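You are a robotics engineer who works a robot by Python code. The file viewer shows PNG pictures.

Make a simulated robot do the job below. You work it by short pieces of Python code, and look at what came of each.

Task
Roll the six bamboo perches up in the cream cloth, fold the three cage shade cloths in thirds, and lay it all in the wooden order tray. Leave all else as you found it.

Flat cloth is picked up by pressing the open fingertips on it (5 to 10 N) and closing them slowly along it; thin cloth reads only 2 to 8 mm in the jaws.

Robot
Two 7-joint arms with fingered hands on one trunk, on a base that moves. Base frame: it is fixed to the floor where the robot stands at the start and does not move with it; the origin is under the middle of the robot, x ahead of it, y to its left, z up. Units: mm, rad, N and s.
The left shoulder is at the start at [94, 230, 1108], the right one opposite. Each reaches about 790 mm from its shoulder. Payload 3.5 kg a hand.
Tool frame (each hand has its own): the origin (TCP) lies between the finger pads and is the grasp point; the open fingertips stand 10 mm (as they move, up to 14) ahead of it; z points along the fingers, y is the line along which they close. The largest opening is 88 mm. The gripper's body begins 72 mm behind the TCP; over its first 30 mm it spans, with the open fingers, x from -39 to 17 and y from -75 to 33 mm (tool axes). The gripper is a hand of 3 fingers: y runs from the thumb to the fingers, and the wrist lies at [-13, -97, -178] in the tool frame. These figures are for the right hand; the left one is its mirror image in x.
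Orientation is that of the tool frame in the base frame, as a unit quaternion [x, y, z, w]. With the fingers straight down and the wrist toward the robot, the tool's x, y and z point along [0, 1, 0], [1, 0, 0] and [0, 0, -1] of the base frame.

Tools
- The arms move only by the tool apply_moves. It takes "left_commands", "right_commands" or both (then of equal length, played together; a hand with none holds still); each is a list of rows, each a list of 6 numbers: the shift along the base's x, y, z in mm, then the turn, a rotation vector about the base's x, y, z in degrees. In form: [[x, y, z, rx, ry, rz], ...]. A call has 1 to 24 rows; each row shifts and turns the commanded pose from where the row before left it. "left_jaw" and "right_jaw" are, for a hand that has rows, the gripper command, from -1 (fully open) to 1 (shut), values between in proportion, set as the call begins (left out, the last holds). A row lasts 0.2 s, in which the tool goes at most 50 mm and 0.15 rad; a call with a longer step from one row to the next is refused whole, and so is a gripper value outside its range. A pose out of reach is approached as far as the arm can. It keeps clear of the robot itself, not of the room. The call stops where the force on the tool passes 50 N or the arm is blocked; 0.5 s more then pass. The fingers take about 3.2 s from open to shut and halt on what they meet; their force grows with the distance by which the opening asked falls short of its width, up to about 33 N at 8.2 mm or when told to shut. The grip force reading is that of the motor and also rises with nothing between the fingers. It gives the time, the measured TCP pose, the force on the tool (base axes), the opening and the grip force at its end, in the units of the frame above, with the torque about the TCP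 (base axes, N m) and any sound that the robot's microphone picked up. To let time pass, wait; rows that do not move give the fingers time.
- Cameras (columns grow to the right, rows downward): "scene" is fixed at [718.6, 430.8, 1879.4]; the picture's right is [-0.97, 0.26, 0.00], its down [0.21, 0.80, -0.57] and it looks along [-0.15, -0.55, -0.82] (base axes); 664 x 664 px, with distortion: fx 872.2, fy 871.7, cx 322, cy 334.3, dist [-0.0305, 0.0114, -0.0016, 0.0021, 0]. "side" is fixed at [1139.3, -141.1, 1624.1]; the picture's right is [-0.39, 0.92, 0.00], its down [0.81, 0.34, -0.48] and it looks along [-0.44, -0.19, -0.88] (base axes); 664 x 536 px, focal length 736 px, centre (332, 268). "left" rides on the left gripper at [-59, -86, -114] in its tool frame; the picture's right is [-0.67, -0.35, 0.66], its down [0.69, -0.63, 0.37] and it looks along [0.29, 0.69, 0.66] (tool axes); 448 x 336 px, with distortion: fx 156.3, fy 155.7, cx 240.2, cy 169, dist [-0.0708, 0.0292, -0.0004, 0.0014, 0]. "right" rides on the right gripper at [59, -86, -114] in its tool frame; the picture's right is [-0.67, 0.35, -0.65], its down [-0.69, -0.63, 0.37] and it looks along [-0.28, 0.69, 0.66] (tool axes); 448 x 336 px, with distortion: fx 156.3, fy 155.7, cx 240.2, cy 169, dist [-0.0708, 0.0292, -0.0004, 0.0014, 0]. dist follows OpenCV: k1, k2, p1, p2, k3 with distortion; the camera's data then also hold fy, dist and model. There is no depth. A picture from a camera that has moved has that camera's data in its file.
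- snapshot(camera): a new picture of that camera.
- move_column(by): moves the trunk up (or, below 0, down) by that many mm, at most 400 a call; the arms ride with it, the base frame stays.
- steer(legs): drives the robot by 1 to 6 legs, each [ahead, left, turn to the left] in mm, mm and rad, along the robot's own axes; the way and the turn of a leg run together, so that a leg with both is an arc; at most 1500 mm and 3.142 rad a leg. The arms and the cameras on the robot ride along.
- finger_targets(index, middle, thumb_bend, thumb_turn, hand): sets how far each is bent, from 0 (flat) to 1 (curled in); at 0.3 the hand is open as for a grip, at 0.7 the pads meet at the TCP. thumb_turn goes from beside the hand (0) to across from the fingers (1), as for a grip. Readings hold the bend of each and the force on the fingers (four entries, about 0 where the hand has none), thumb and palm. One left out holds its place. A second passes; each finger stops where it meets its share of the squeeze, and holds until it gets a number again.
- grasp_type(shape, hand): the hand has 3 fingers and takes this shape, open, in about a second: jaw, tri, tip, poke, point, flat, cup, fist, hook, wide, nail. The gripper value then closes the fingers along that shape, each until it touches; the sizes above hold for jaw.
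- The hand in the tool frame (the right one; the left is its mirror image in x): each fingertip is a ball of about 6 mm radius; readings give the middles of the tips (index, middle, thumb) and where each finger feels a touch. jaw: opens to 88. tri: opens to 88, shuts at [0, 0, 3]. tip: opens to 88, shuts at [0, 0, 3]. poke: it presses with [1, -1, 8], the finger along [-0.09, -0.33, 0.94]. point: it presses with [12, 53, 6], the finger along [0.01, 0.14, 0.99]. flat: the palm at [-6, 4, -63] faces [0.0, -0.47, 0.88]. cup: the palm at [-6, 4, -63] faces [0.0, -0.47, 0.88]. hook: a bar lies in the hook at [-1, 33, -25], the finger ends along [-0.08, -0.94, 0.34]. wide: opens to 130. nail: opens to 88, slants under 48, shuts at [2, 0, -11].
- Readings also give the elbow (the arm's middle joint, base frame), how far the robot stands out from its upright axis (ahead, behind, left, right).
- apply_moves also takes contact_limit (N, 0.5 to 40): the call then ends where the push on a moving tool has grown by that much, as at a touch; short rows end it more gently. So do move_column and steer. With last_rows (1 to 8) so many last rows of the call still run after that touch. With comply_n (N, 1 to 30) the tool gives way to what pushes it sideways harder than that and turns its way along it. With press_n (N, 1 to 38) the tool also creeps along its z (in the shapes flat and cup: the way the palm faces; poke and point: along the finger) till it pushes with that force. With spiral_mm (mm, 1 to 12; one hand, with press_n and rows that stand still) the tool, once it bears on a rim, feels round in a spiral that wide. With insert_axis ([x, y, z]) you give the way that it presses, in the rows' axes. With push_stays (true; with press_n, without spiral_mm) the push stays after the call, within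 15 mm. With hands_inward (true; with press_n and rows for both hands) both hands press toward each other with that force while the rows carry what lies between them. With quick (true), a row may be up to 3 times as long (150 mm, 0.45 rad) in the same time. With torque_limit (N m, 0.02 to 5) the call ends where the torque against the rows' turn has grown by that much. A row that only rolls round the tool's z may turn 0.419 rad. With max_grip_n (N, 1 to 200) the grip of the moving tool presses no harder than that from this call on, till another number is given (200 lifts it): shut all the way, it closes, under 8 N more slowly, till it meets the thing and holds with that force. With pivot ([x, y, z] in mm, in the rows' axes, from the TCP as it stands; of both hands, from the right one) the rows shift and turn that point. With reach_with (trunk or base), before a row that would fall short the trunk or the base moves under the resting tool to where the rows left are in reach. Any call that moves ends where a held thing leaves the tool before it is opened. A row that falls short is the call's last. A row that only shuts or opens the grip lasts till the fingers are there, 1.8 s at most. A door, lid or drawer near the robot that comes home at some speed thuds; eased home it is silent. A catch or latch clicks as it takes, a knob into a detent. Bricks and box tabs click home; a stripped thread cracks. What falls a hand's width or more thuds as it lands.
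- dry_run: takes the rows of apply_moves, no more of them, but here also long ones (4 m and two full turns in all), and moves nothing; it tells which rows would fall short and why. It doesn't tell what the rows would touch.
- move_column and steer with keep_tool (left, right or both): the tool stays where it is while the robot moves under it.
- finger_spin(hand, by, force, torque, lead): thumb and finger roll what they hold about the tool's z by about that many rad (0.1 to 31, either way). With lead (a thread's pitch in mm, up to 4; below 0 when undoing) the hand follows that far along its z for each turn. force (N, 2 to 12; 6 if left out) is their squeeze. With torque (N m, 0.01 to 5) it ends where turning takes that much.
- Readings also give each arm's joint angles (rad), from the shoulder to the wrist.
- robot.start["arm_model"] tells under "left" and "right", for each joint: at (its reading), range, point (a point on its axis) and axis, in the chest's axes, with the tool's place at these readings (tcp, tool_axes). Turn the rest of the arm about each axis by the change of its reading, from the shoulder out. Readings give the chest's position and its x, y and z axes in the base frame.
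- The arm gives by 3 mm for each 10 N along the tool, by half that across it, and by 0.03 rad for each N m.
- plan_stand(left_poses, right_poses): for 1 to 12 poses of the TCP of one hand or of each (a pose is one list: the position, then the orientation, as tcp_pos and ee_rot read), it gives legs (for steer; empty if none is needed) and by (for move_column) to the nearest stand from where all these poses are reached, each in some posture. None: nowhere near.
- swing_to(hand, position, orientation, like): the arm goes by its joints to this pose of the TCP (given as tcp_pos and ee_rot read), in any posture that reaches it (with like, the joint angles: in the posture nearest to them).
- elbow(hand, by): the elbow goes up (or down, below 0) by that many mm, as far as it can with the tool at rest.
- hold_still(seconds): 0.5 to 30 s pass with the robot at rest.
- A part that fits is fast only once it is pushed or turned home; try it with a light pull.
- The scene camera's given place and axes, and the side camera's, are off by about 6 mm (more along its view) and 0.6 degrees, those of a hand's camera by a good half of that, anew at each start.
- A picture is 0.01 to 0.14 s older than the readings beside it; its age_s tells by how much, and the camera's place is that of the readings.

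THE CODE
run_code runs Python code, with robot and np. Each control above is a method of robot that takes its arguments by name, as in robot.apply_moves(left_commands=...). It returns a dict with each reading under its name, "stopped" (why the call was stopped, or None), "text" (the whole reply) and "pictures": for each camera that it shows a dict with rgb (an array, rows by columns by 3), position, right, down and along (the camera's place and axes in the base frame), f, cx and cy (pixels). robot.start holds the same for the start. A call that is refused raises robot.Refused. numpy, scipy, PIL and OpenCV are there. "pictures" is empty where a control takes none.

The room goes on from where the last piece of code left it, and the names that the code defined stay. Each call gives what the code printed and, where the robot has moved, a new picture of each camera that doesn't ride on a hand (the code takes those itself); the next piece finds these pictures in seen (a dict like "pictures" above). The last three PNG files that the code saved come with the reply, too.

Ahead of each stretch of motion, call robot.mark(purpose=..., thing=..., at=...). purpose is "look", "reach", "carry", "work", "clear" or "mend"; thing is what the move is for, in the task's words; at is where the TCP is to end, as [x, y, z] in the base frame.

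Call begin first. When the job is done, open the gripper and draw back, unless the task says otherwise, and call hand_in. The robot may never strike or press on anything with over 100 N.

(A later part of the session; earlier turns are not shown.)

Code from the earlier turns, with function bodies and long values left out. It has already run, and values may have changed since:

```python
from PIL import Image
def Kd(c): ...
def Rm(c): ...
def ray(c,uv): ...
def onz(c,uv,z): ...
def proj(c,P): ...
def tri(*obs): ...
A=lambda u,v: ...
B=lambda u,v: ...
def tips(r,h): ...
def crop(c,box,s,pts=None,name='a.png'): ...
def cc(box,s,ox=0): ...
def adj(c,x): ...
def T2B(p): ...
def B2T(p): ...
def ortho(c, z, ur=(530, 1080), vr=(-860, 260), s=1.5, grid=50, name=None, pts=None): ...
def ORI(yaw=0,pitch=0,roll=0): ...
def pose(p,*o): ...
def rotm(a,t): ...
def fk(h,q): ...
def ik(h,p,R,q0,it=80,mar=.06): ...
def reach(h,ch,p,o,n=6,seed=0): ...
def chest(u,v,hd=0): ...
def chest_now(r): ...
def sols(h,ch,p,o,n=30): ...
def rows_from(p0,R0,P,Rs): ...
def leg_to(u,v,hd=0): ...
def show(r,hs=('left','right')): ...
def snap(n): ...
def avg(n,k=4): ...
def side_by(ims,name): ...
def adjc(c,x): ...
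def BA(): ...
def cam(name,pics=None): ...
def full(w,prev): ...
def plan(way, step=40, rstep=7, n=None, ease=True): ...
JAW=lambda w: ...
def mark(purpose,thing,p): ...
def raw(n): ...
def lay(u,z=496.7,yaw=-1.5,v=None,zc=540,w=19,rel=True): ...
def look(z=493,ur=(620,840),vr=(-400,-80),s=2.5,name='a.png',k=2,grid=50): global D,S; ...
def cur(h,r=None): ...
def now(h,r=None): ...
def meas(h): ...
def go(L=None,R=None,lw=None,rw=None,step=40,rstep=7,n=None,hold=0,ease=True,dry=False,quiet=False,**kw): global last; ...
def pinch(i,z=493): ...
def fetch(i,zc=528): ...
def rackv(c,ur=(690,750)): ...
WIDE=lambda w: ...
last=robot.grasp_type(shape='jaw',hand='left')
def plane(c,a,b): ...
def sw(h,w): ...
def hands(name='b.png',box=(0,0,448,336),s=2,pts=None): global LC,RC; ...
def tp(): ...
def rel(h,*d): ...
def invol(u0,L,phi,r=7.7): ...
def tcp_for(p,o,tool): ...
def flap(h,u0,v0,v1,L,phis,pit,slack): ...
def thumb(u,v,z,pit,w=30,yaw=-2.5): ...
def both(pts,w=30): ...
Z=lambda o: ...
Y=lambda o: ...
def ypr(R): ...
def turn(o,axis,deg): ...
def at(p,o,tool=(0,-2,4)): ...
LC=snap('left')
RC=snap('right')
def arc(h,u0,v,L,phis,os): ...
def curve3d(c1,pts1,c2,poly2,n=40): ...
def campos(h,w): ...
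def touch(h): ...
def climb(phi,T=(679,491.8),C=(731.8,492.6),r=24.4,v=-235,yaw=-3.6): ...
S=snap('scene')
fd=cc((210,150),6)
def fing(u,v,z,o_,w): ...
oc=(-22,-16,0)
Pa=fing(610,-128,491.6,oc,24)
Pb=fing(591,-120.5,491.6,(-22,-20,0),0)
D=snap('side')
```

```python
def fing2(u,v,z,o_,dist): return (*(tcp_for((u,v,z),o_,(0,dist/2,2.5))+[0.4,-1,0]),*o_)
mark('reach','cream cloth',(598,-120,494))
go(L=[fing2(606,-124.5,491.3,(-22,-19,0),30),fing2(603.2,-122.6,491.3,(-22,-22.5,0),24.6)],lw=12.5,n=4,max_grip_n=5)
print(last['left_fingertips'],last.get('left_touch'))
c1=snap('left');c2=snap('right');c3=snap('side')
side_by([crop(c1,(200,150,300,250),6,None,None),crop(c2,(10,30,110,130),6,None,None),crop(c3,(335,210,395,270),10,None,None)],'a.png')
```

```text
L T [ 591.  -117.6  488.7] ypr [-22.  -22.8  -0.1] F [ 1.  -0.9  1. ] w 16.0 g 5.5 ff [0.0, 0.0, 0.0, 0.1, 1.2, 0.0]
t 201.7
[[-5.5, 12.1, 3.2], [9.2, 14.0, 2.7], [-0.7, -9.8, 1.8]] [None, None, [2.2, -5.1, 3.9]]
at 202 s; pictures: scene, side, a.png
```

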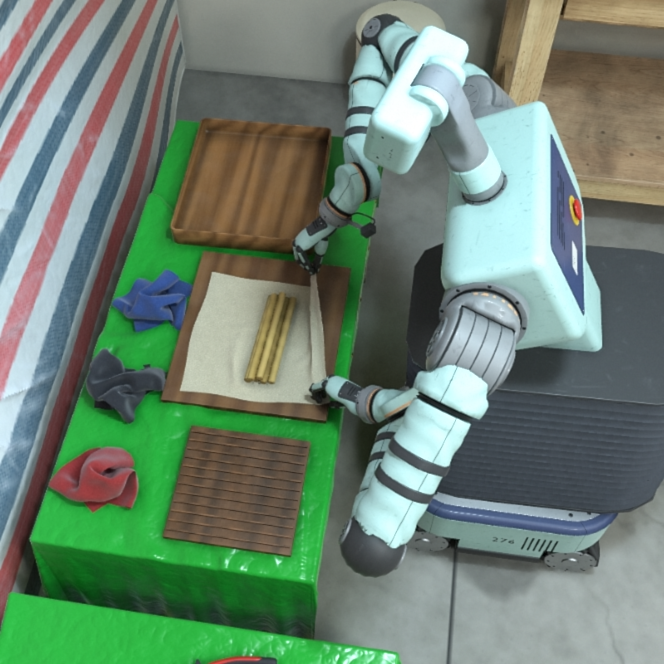

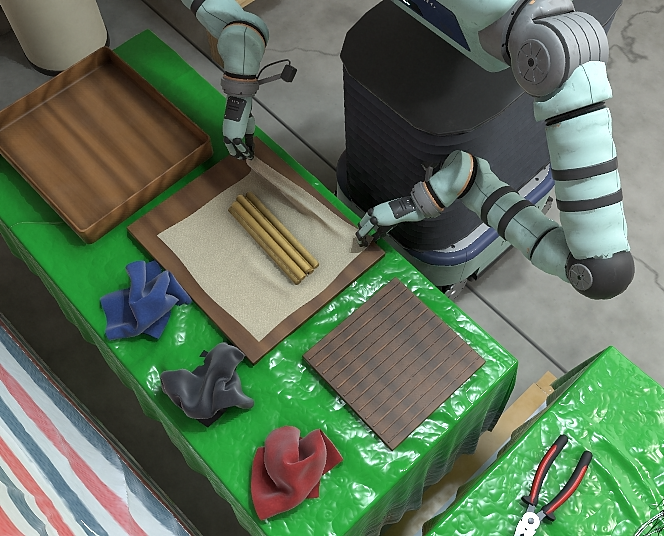

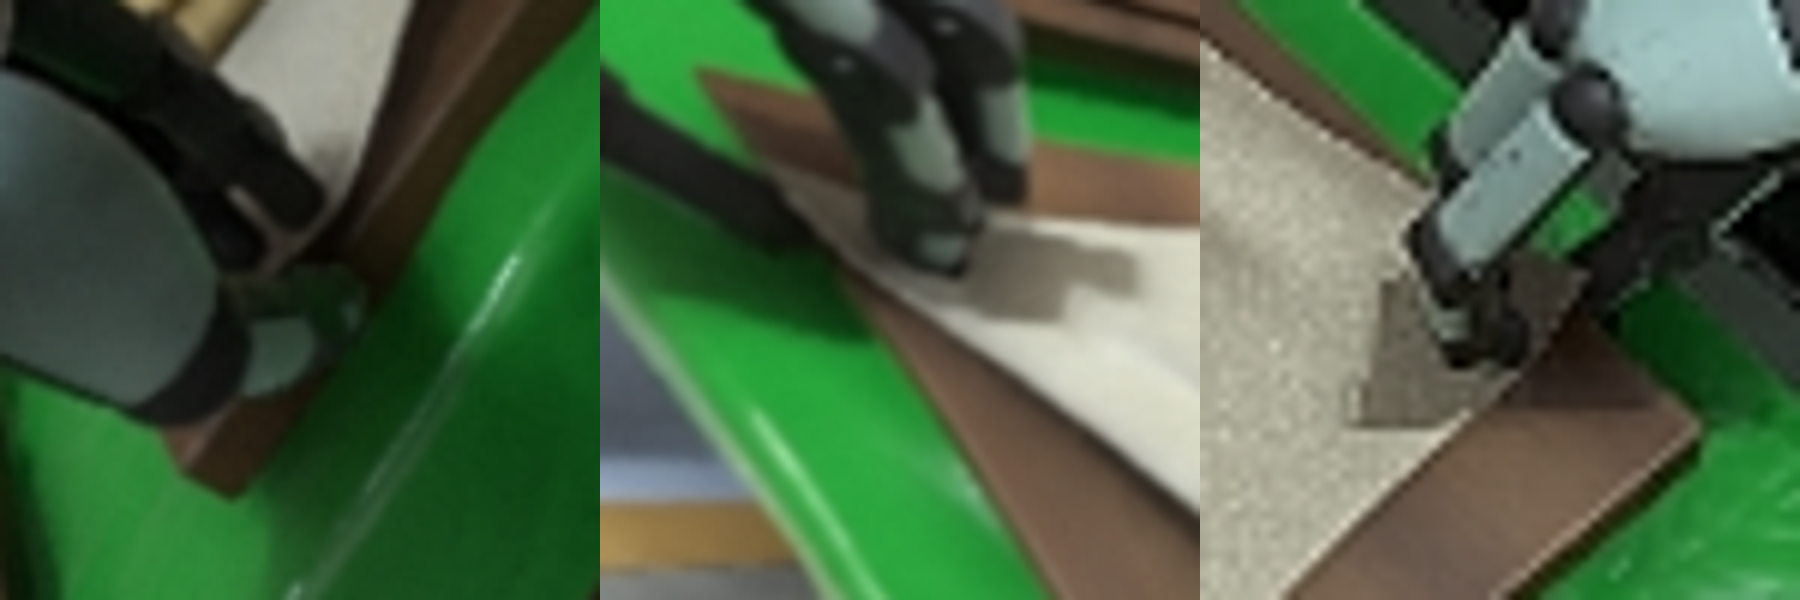

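```python
go(L=[fing2(602.8,-122.4,491.8,(-22,-14,0),22),fing2(602.5,-122.3,492,(-22,-8,0),17),fing2(602,-122,492.3,(-22,-8,0),13)],lw=0,n=5,hold=2,max_grip_n=6)
print(last['left_fingertips'],last.get('left_touch'))
mark('work','cream cloth',(612,-112,530))
go(L=[(600,-118,505,-20,-12,0),(614,-111,531,-12,-16,0)],R=[(652,-368,546,18,0,8),(640,-368,541,12,0,5)],n=5,max_grip_n=9)
hands();look(493,(560,920),(-450,-60),2.0,k=1)
```

```text
L T [ 595.4 -119.5  493.5] ypr [-21.9  -8.1  -0.1] F [-1.9  0.9  0.9] w 10.1 g 4.2 ff [0.0, 0.0, 0.0, 0.0, 2.6, 0.0]
t 203.9
[[-5.4, 8.6, 1.9], [8.6, 10.9, 2.2], [-1.3, -9.3, 2.2]] [None, None, [3.5, -9.7, 8.1]]
L T [ 613.5 -109.6  529.7] ypr [-12.3 -16.    0.1] F [ 0.8 -0.8 -0.3] w 6.2 g 3.9 ff [0.1, 0.1, 0.0, 0.1, 0.0, 0.0]
R T [ 640.1 -368.9  542.1] ypr [12.2  0.3  5. ] F [ 2.3 -1.7 -0.5] w 0.0 g 9.0 ff [0.0, 0.0, 0.1, 0.0, 0.0, 0.1]
t 205.8
at 206 s; pictures: scene, side, b.png, a.png
```

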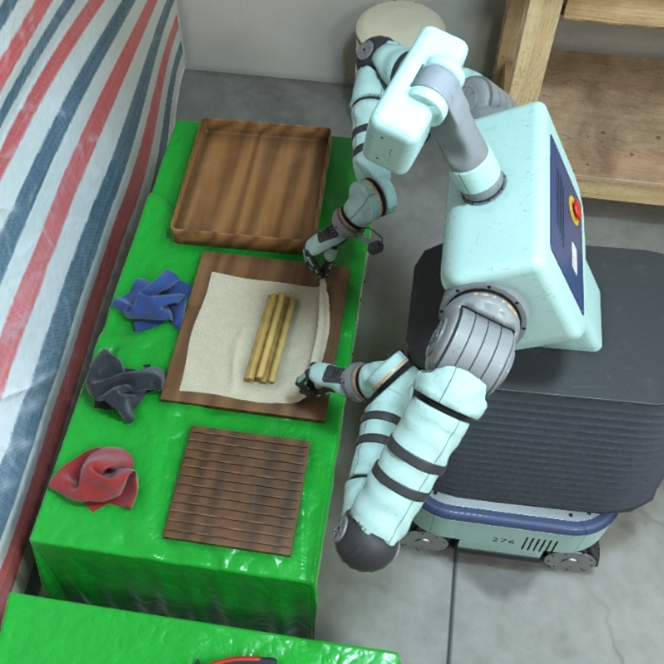

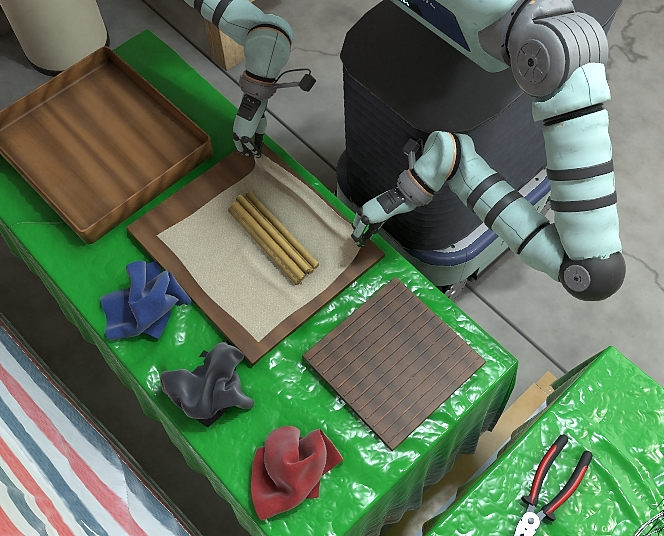

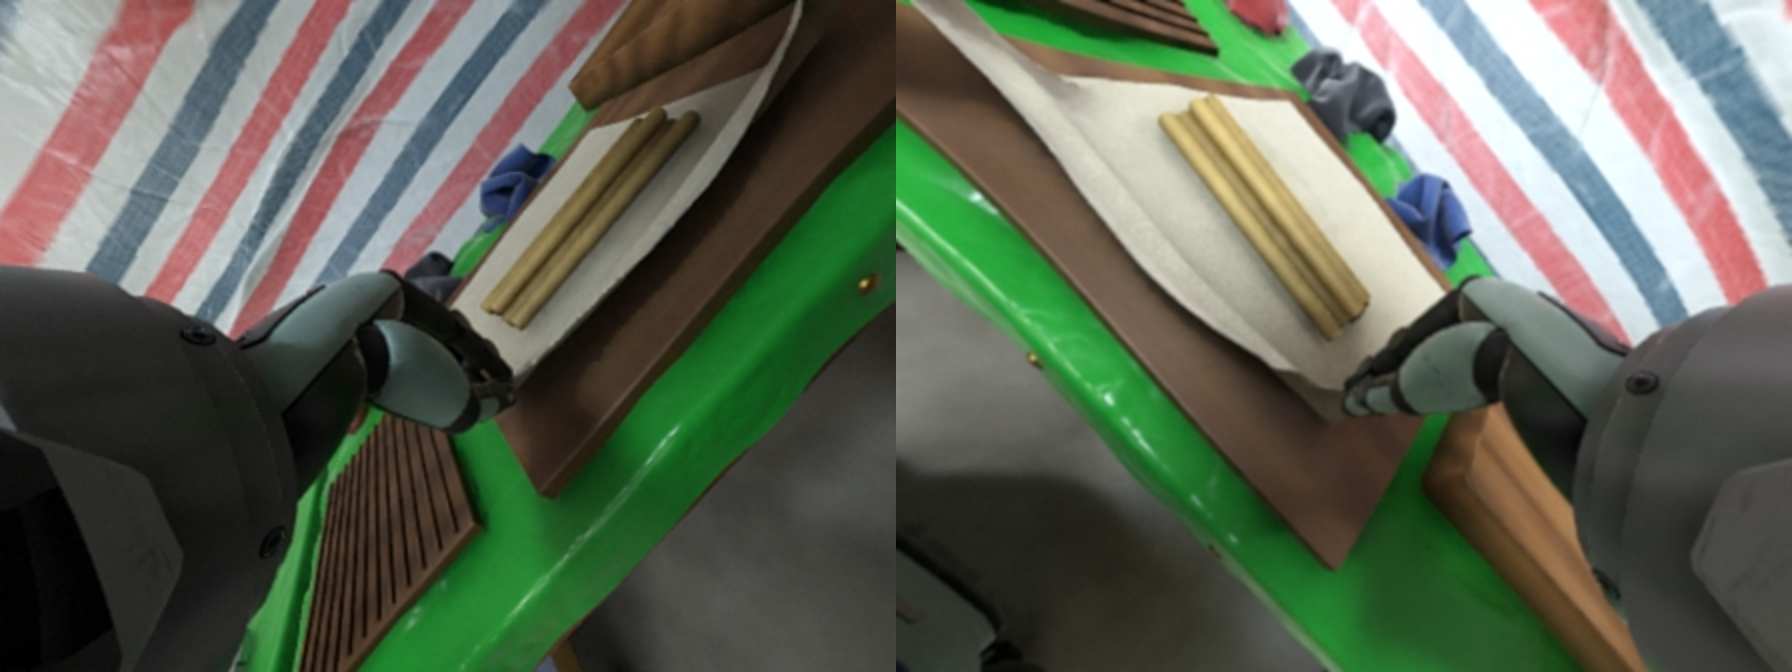

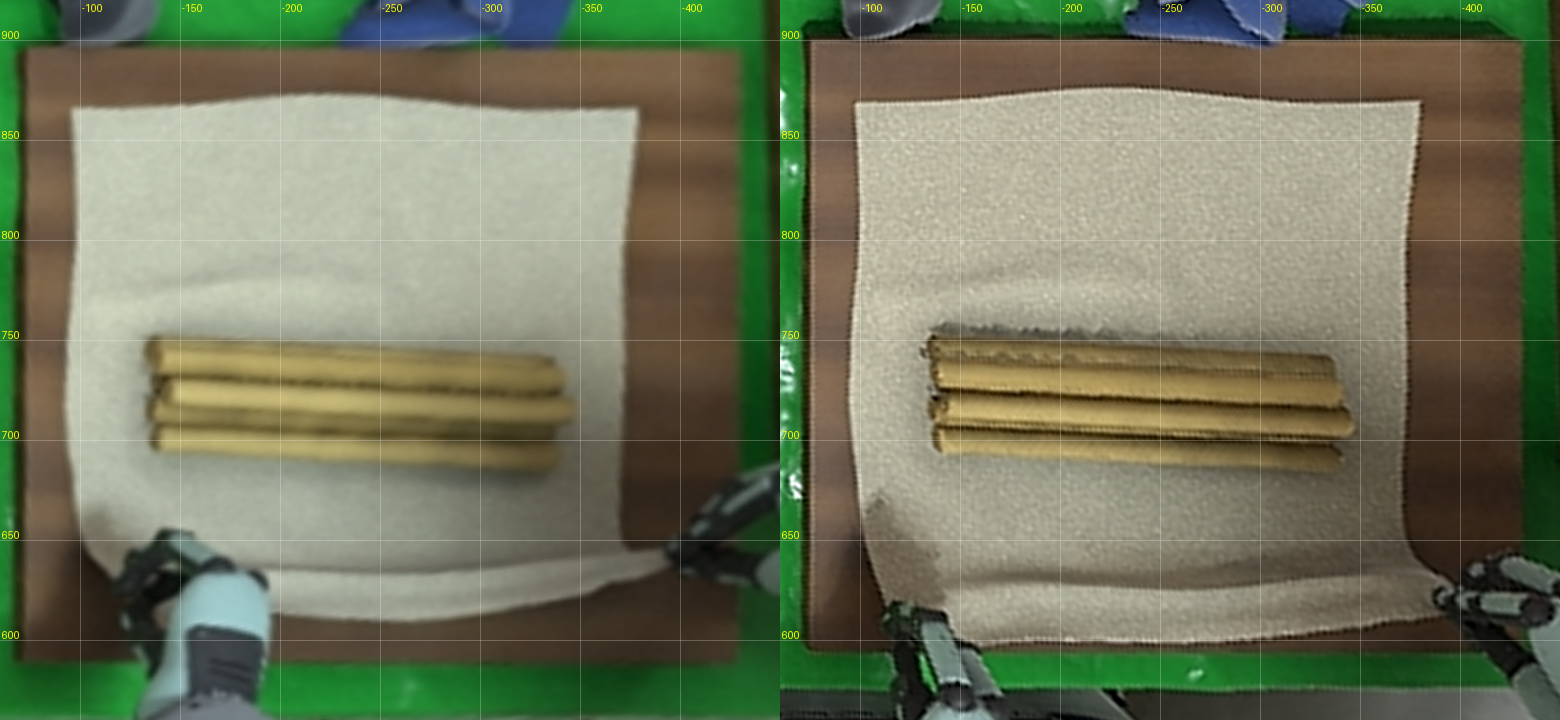

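```python
path=[(-58,550,-10),(-21,567,2),(18,564,14),(43,546,24),(51.5,531,29)]
def fl2(u0,v,path,yaws): return [at((u0+du,v,z),(y,p,0),(0,0,4)) for (du,z,p),y in zip(path,yaws)]
Lp=fl2(701.7,-105,path,[-8,-5,-3,-3,-3]);Rp=fl2(688.4,-370.5,path,[6,1,-3,-3,-3])
Lp2=fl2(701.7,-105,[(54,514,32),(51,504,32)],[-3,-3]);Rp2=fl2(688.4,-370.5,[(54,514,32),(51,504,32)],[-3,-3])
print(np.round(Lp,1),np.round(Rp,1))
go(L=Lp+Lp2,R=Rp+Rp2,dry=True)
```

```text
[[ 643.  -104.9  553.9   -8.   -10.     0. ]
 [ 680.8 -105.   571.    -5.     2.     0. ]
 [ 720.7 -105.1  567.9   -3.    14.     0. ]
 [ 746.3 -105.1  549.7   -3.    24.     0. ]
 [ 755.1 -105.1  534.5   -3.    29.     0. ]] [[ 629.7 -370.6  553.9    6.   -10.     0. ]
 [ 667.5 -370.5  571.     1.     2.     0. ]
 [ 707.4 -370.6  567.9   -3.    14.     0. ]
 [ 733.  -370.6  549.7   -3.    24.     0. ]
 [ 741.8 -370.6  534.5   -3.    29.     0. ]]
10 right hand would fall short: row 6 (row 6: the arm would meet the robot's body; short by 11.0 mm and 0.052 rad; another posture of the arm reaches the last pose; with reach_with the robot looks for a place from which the rows are in reach)
left fingertips at the last pose, as now bent (base frame): [[651.0, -403.0, 502.0], [659.0, -391.0, 501.0], [646.0, -395.0, 508.0]]
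right fingertips at the last pose, as now bent (base frame): [[532.0, -632.0, 505.0], [525.0, -643.0, 505.0], [524.0, -634.0, 508.0]]
at 206 s; pictures: scene, side
```

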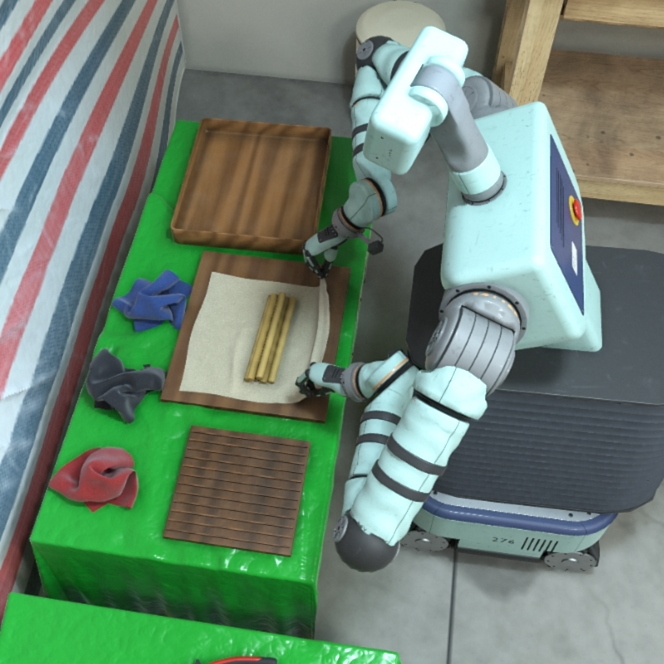

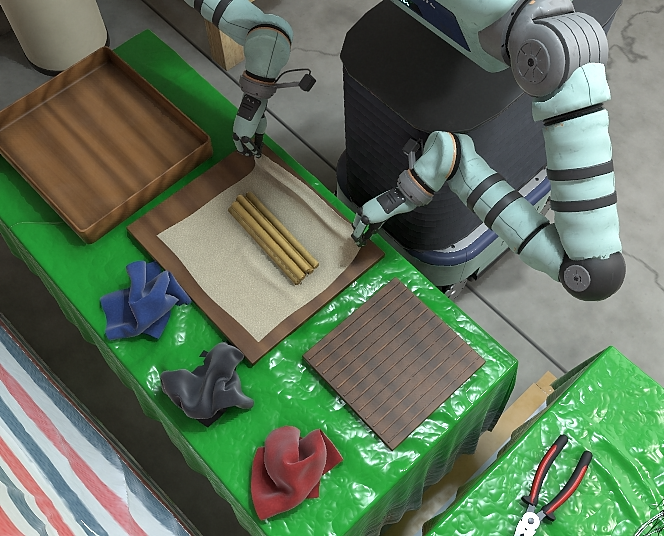

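```python
print([sw('right',w) for w in Rp])
path=[(-58,548,-8),(-21,565,0),(18,562,8),(43,545,17),(51.5,531,23)]
Lp=fl2(701.7,-105,path,[-8,-5,-3,-3,-3]);Rp=fl2(688.4,-370.5,path,[8,4,1,-1,-3])
Lp2=fl2(701.7,-105,[(54,514,28),(51,504,30)],[-3,-3]);Rp2=fl2(688.4,-370.5,[(54,514,28),(51,504,30)],[-3,-3])
go(L=Lp+Lp2,R=Rp+Rp2,n=16,dry=True)
```

```text
[(array([ 505., -397.,  712.]), 227), (array([ 577., -385.,  752.]), 251), (array([ 656., -381.,  764.]), 311), (array([ 716., -383.,  752.]), 369), (array([ 743., -384.,  737.]), 398)]
16 every row is in reach
left fingertips at the last pose, as now bent (base frame): [[651.0, -403.0, 502.0], [659.0, -392.0, 501.0], [646.0, -395.0, 508.0]]
right fingertips at the last pose, as now bent (base frame): [[532.0, -632.0, 505.0], [525.0, -643.0, 505.0], [524.0, -634.0, 508.0]]
at 206 s; pictures: scene, side
```

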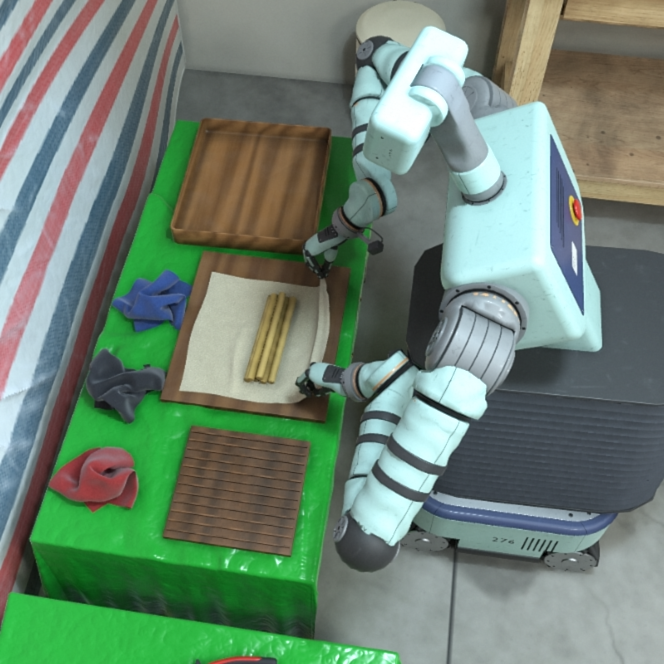

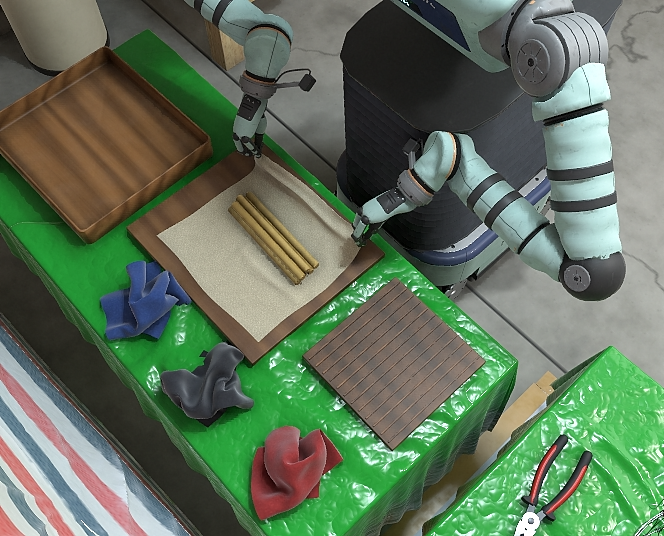

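```python
Rp[0]=at((688.4-41,-370.5,552),(9,1,2),(0,0,4));Rp[1]=at((688.4-16,-370.5,564),(5,3,0),(0,0,4))
Lp[0]=at((701.7-56,-106,551),(-8,-8,0),(0,0,4));Lp[1]=at((701.7-20,-105,568),(-5,0,0),(0,0,4));Lp[2]=at((701.7+18,-104.5,565),(-3,8,0),(0,0,4))
mark('work','cream cloth',Lp2[-1])
go(L=Lp[:3],R=Rp[:3],n=9,lw=0,rw=0,max_grip_n=9)
hands();look(493,(560,920),(-450,-60),2.0,k=1)
```

```text
L T [ 720.4 -103.8  567.6] ypr [-3.1  8.  -0.1] F [ 0.5  0.6 -1. ] w 6.2 g 4.1 ff [0.0, 0.0, 0.1, 0.1, 0.0, 0.0]
R T [ 707.1 -370.6  566.4] ypr [ 1.   8.  -0.3] F [ 0.  -0.8  1.1] w 0.0 g 9.0 ff [0.1, 0.0, 0.0, 0.1, 0.1, 0.0]
t 208.2
at 208 s; pictures: scene, side, b.png, a.png
```

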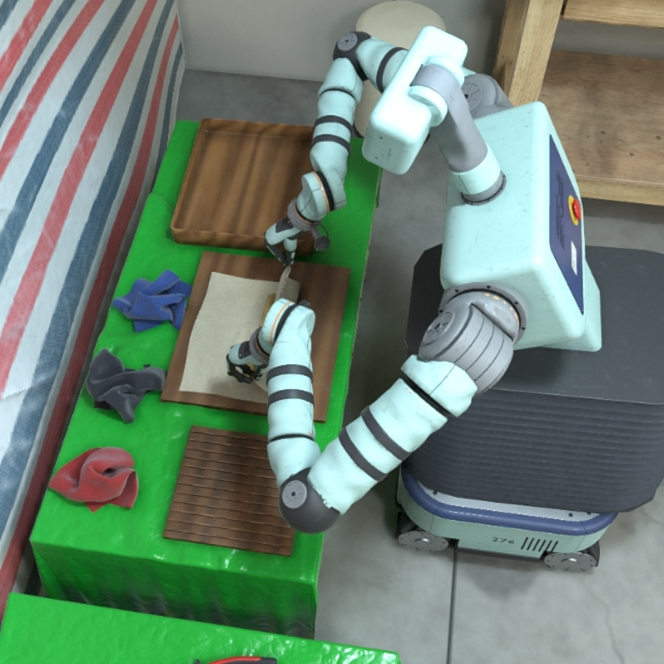

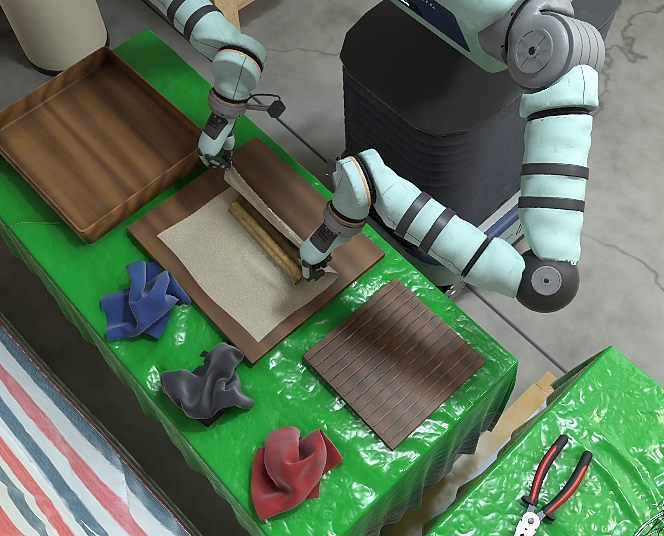

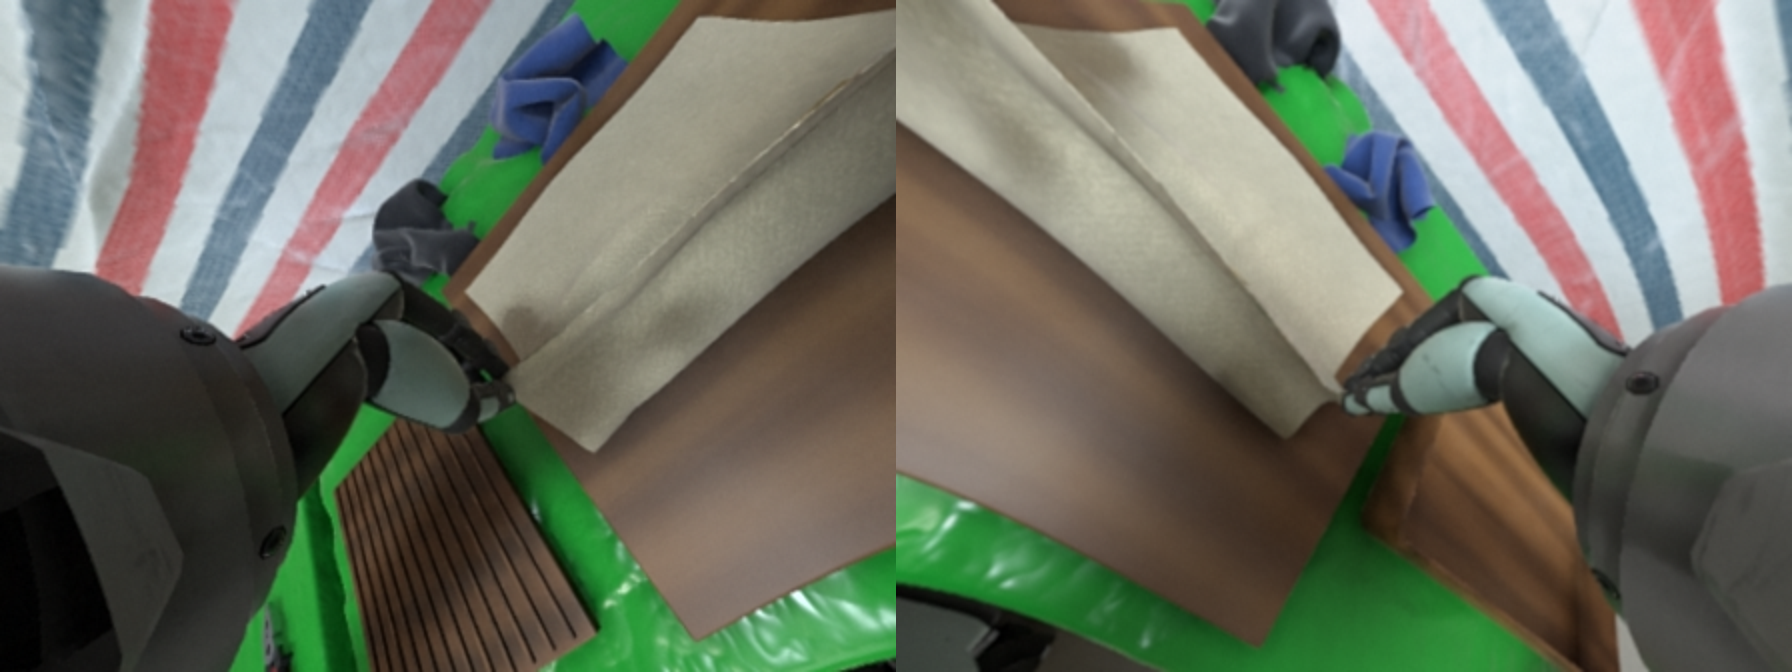

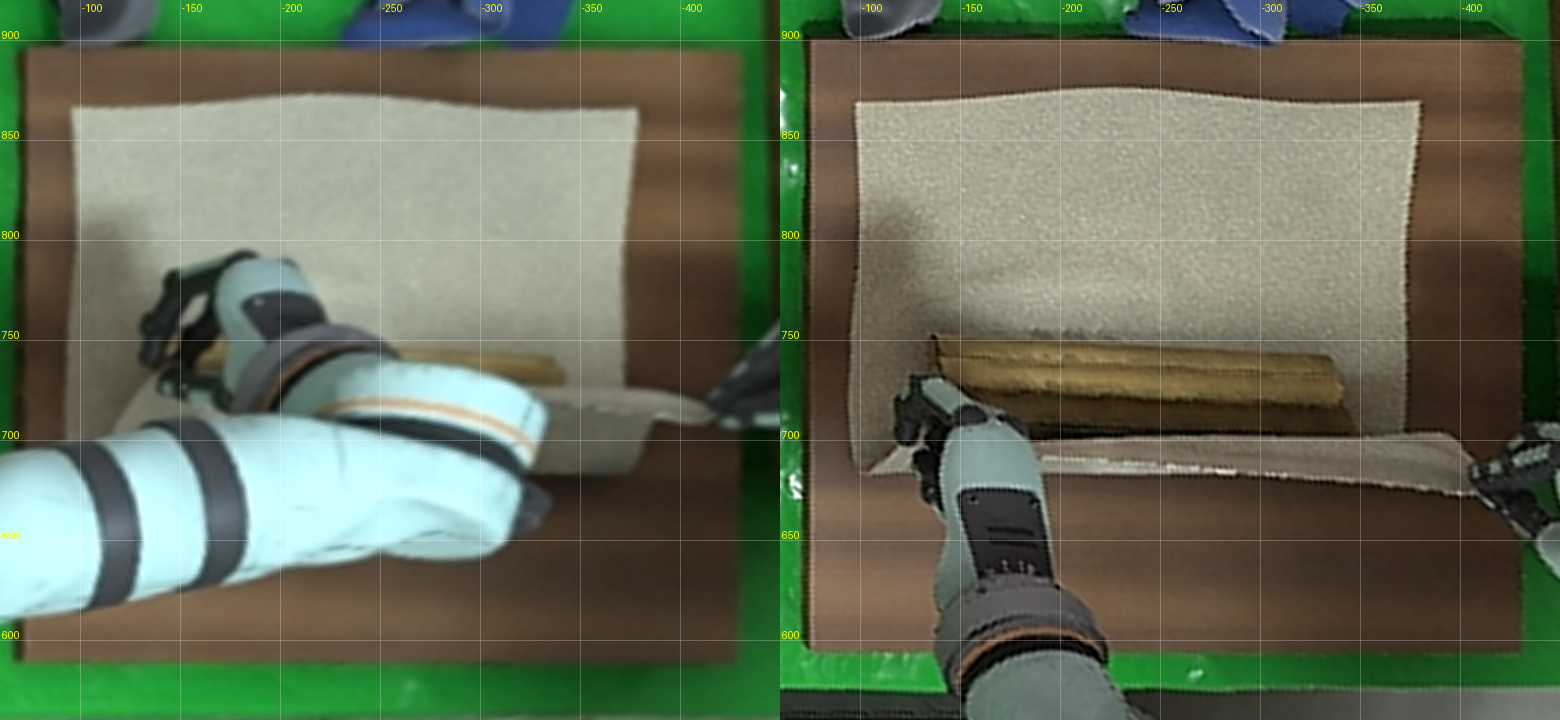

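```python
Lq=[at((u,-104.5,z),(-3,p,0),(0,0,4)) for u,z,p in[(744,549,18),(756,532,26),(761,515,32),(759,503,34)]]
Rq=[at((u,-370.5,z),(y,p,0),(0,0,4)) for u,z,p,y in[(735,547,18,-1),(744.5,531,26,-3),(748,515,32,-3),(746,503,34,-3)]]
go(L=Lq,R=Rq,n=9)
hands();look(500,(560,920),(-450,-60),2.0,k=1)
```

```text
L T [ 760.4 -103.7  504.6] ypr [-3.1 33.7  0.1] F [ 1.7  0.9 -0.5] w 5.6 g 3.6 ff [0.0, 0.1, 0.1, 0.0, 0.0, 0.0]
R T [ 748.1 -371.   506.7] ypr [-3.1 34.2 -0.4] F [ 1.3  0.1 -0.8] w 0.0 g 9.1 ff [0.0, 0.0, 0.1, 0.1, 0.0, 0.0]
t 210.6
at 212 s; pictures: scene, side, b.png, a.png
```

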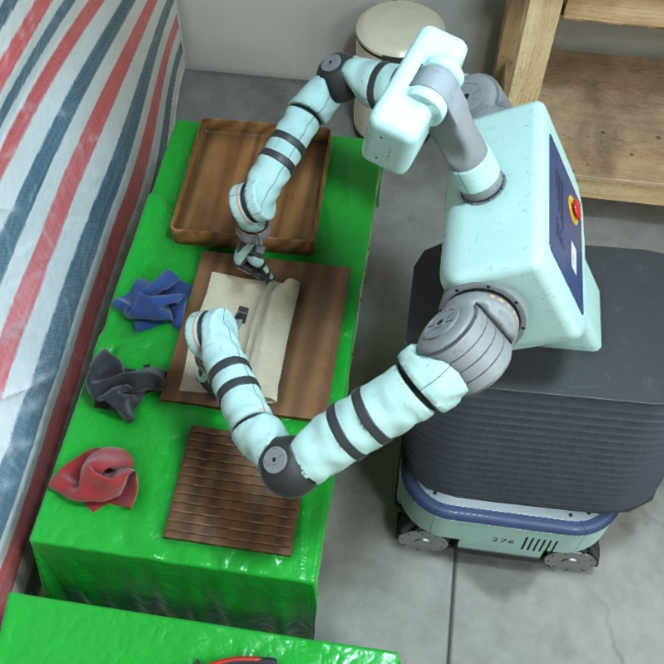

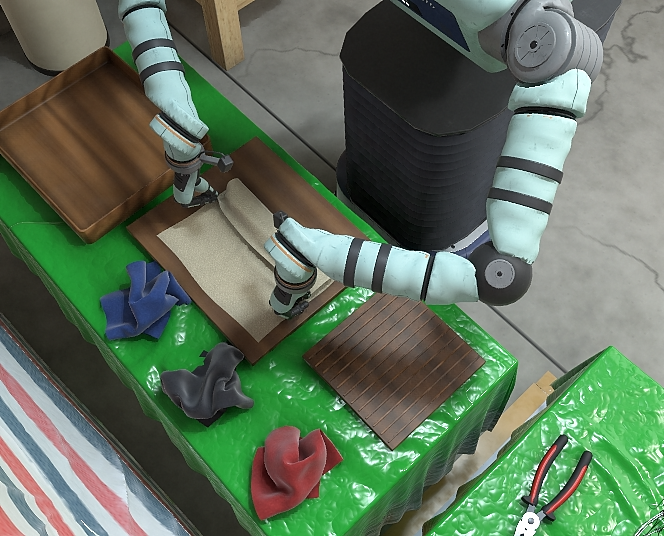

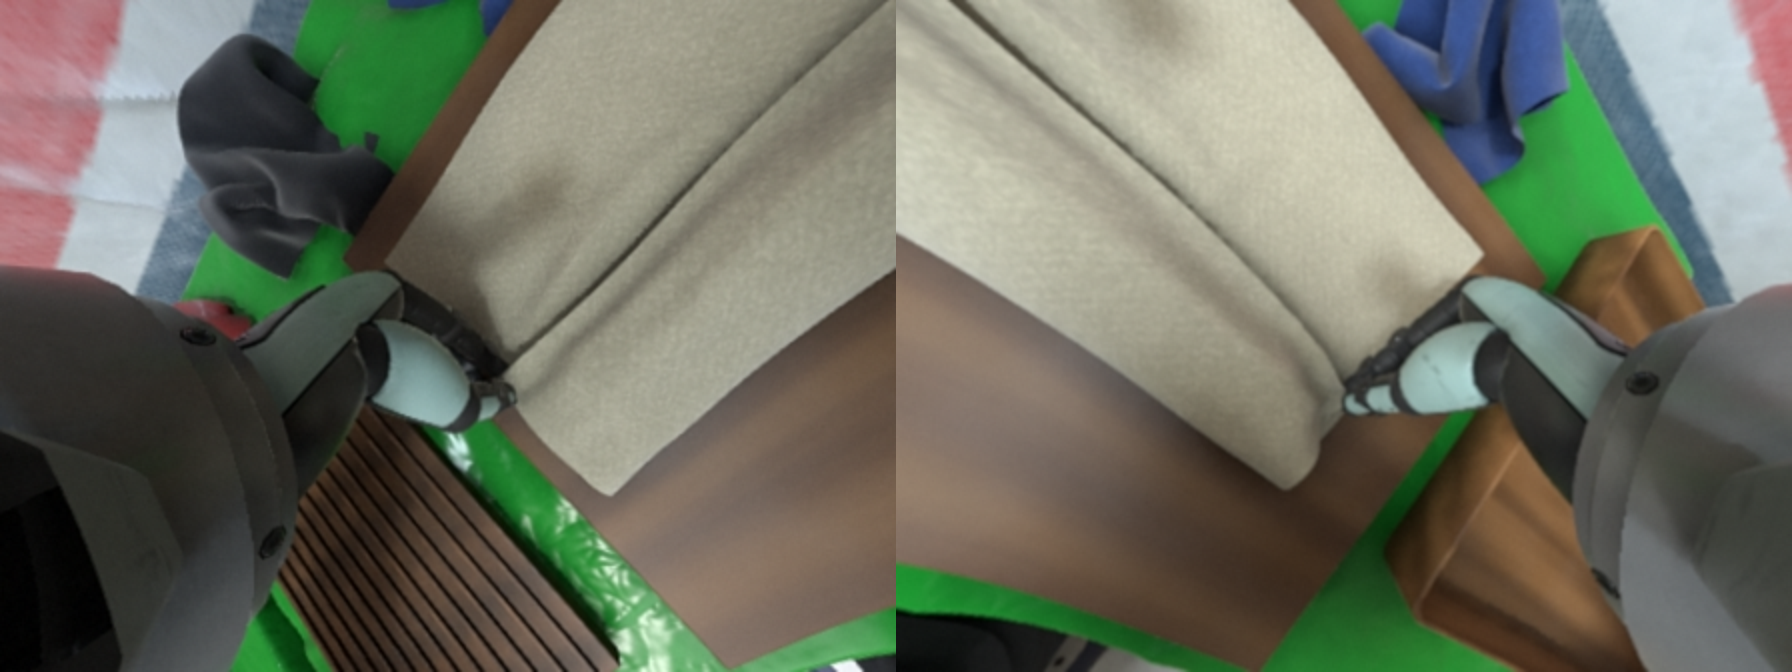

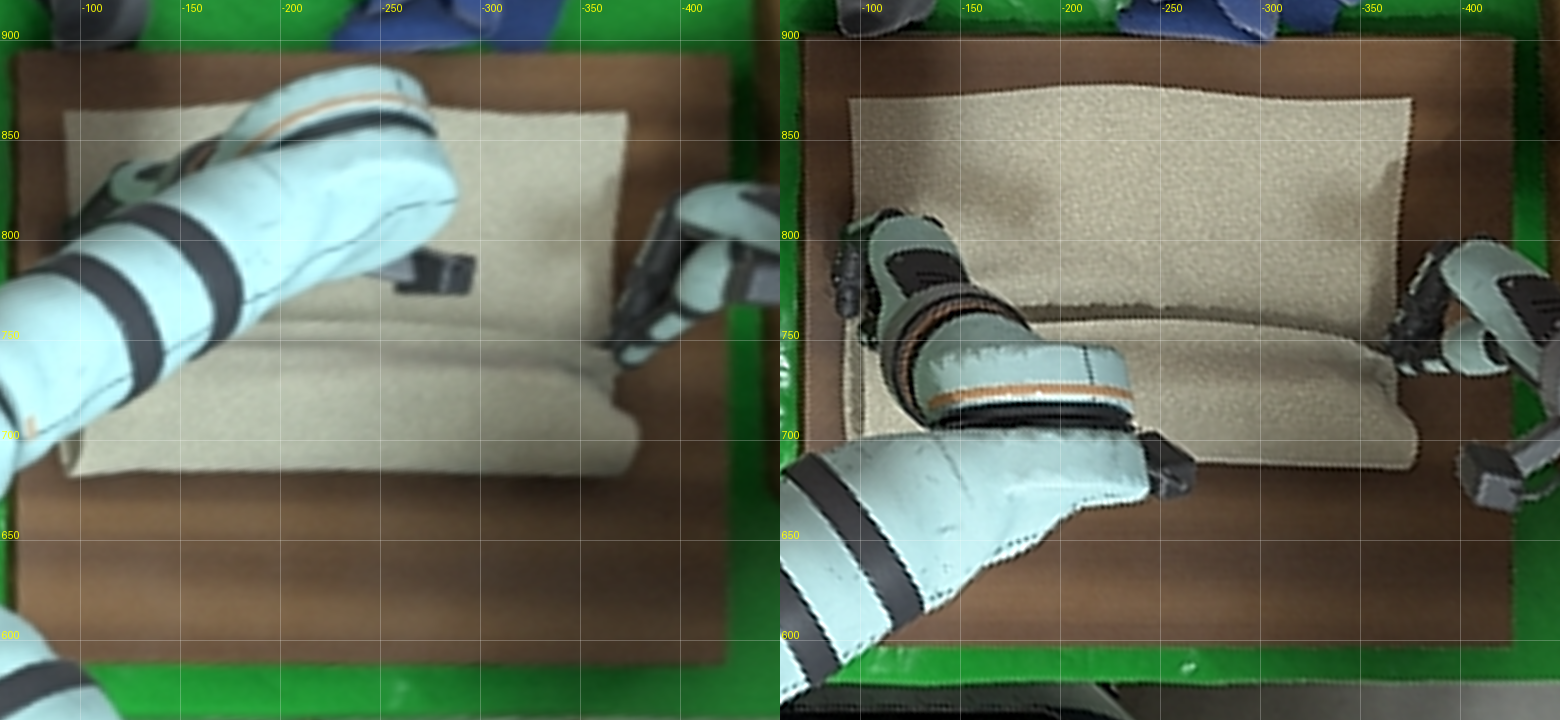

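```python
D=avg('side',4);S=avg('scene',4)
for c in(S,D,LC,RC):print(B2T(c['position']).round())
def enh(im,f=2.2):
    a=np.array(im).astype(float);m=np.median(a,axis=(0,1));return Image.fromarray(np.clip((a-m)*f+130,0,255).astype('u1'))
ims=[enh(ortho(c,500,(660,800),(-400,-80),3,20)) for c in(S,D,LC,RC)]
Wd,H=ims[0].size;im=Image.new('RGB',(2*Wd,2*H))
for i,x in enumerate(ims):im.paste(x,((i%2)*Wd,(i//2)*H))
im.save('a.png')
crop(D,(190,160,300,270),9,None,'b.png');crop(S,(230,260,320,420),7,None,'c.png')
```

```text
[ 484.  677. 1883.]
[1102.  330. 1630.]
[ 749. -161.  651.]
[ 744. -309.  654.]
at 212 s; pictures: a.png, b.png, c.png
```

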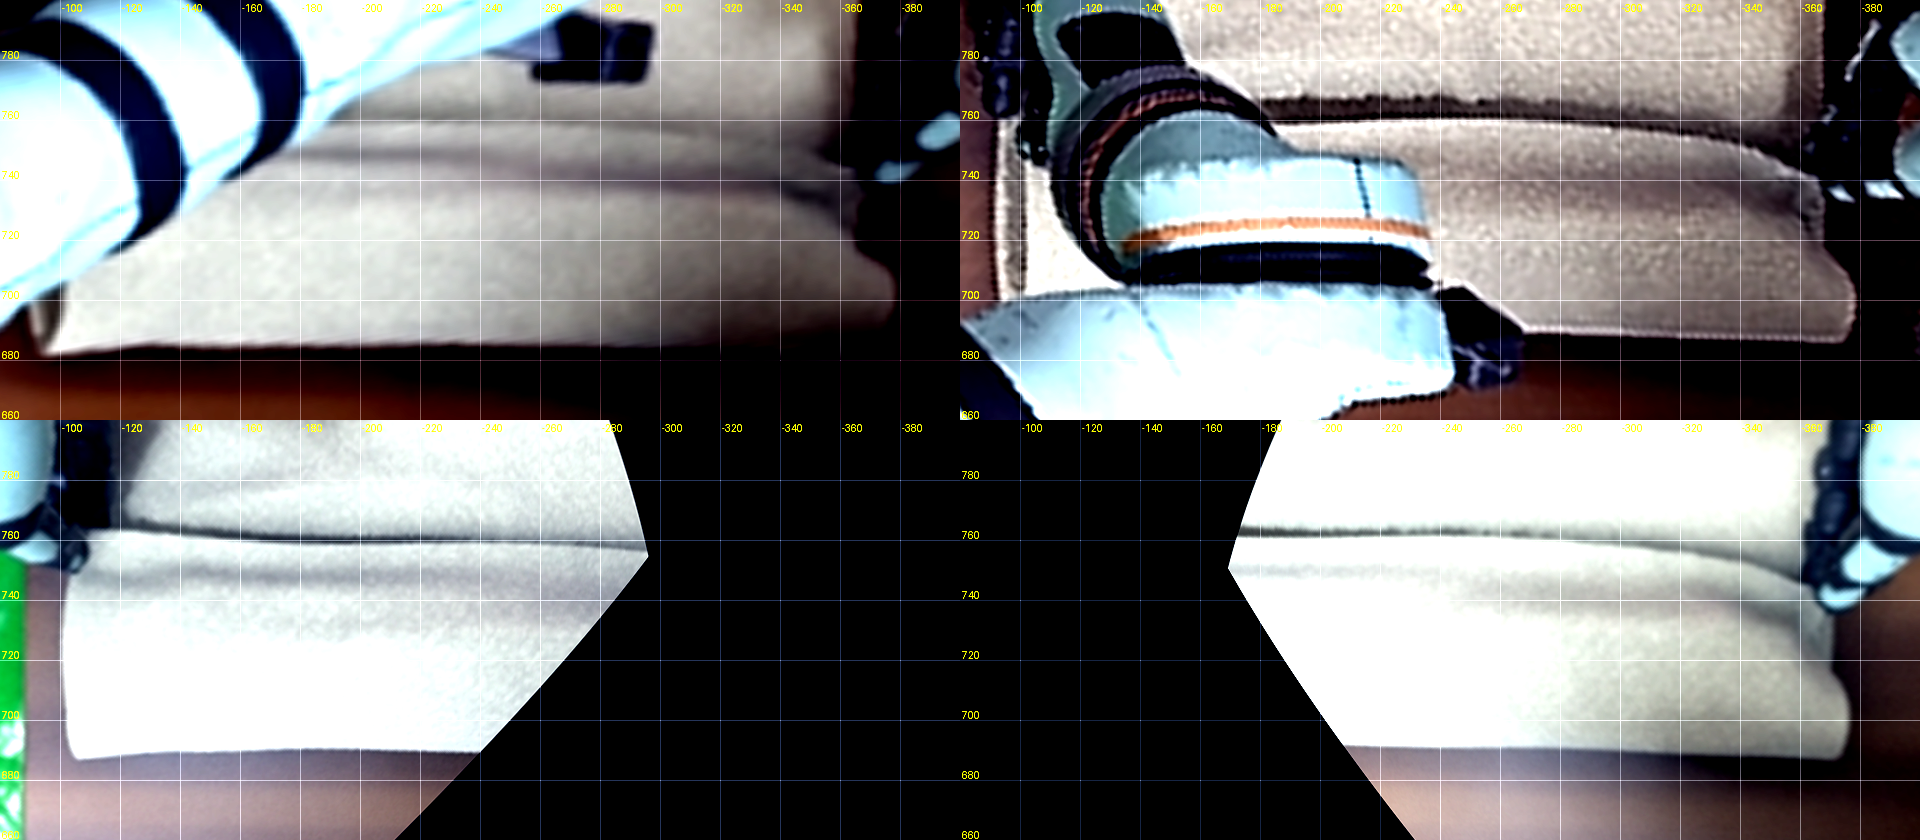

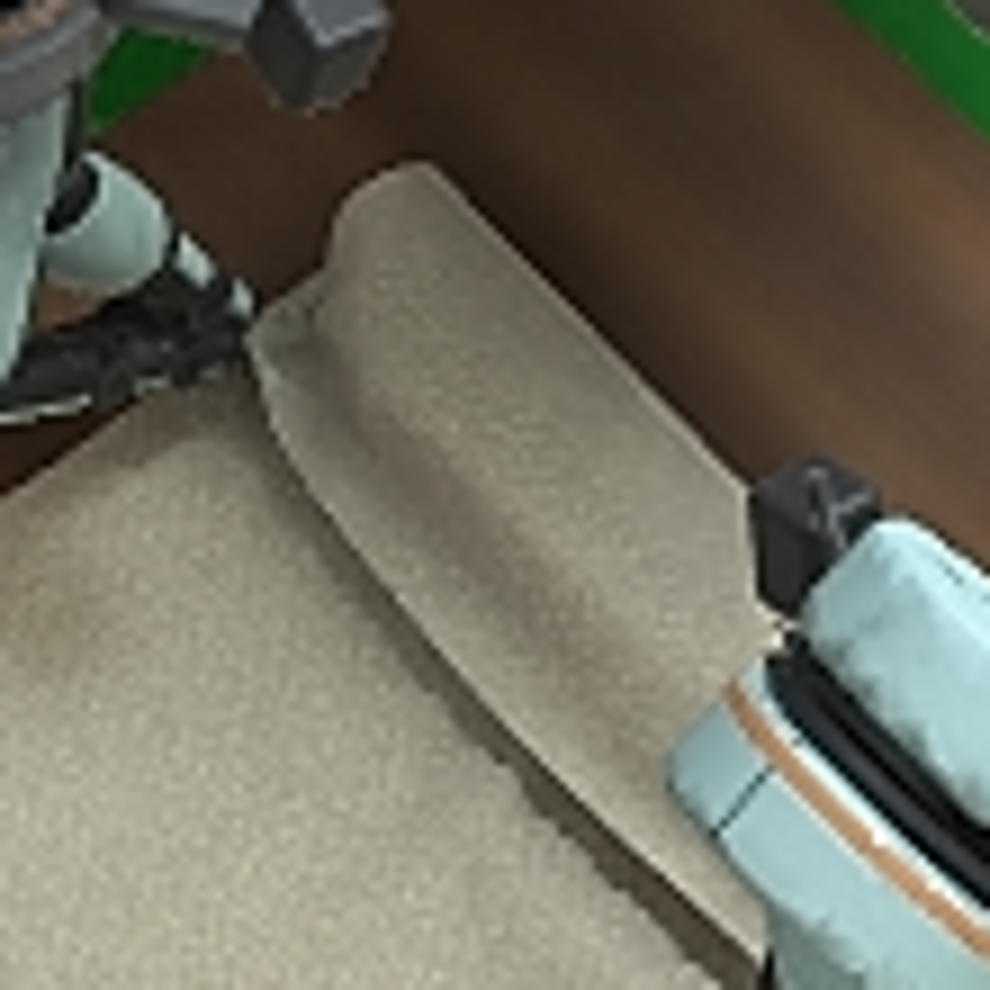

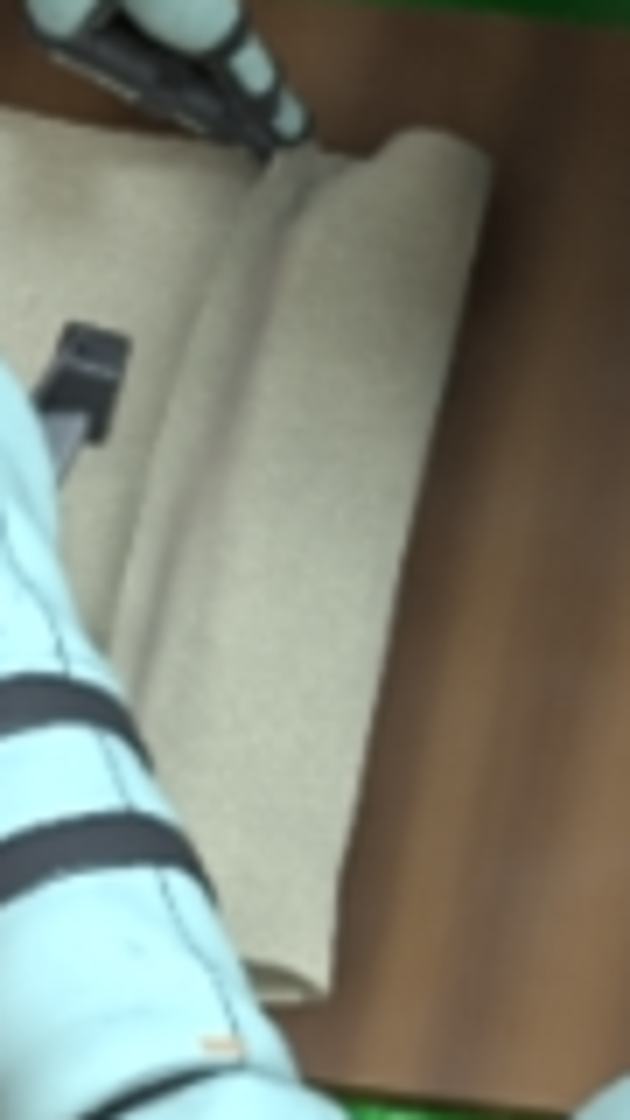

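```python
side_by([ortho(c,484,(820,1060),(-480,20),1.9,20) for c in(S,D)],'a.png')
crop(D,(90,240,280,440),5,None,'b.png')
print(last["left joints allow a turn about the tool's z of"])
```

```text
[1.92, -1.571]
at 212 s; pictures: a.png, b.png
```

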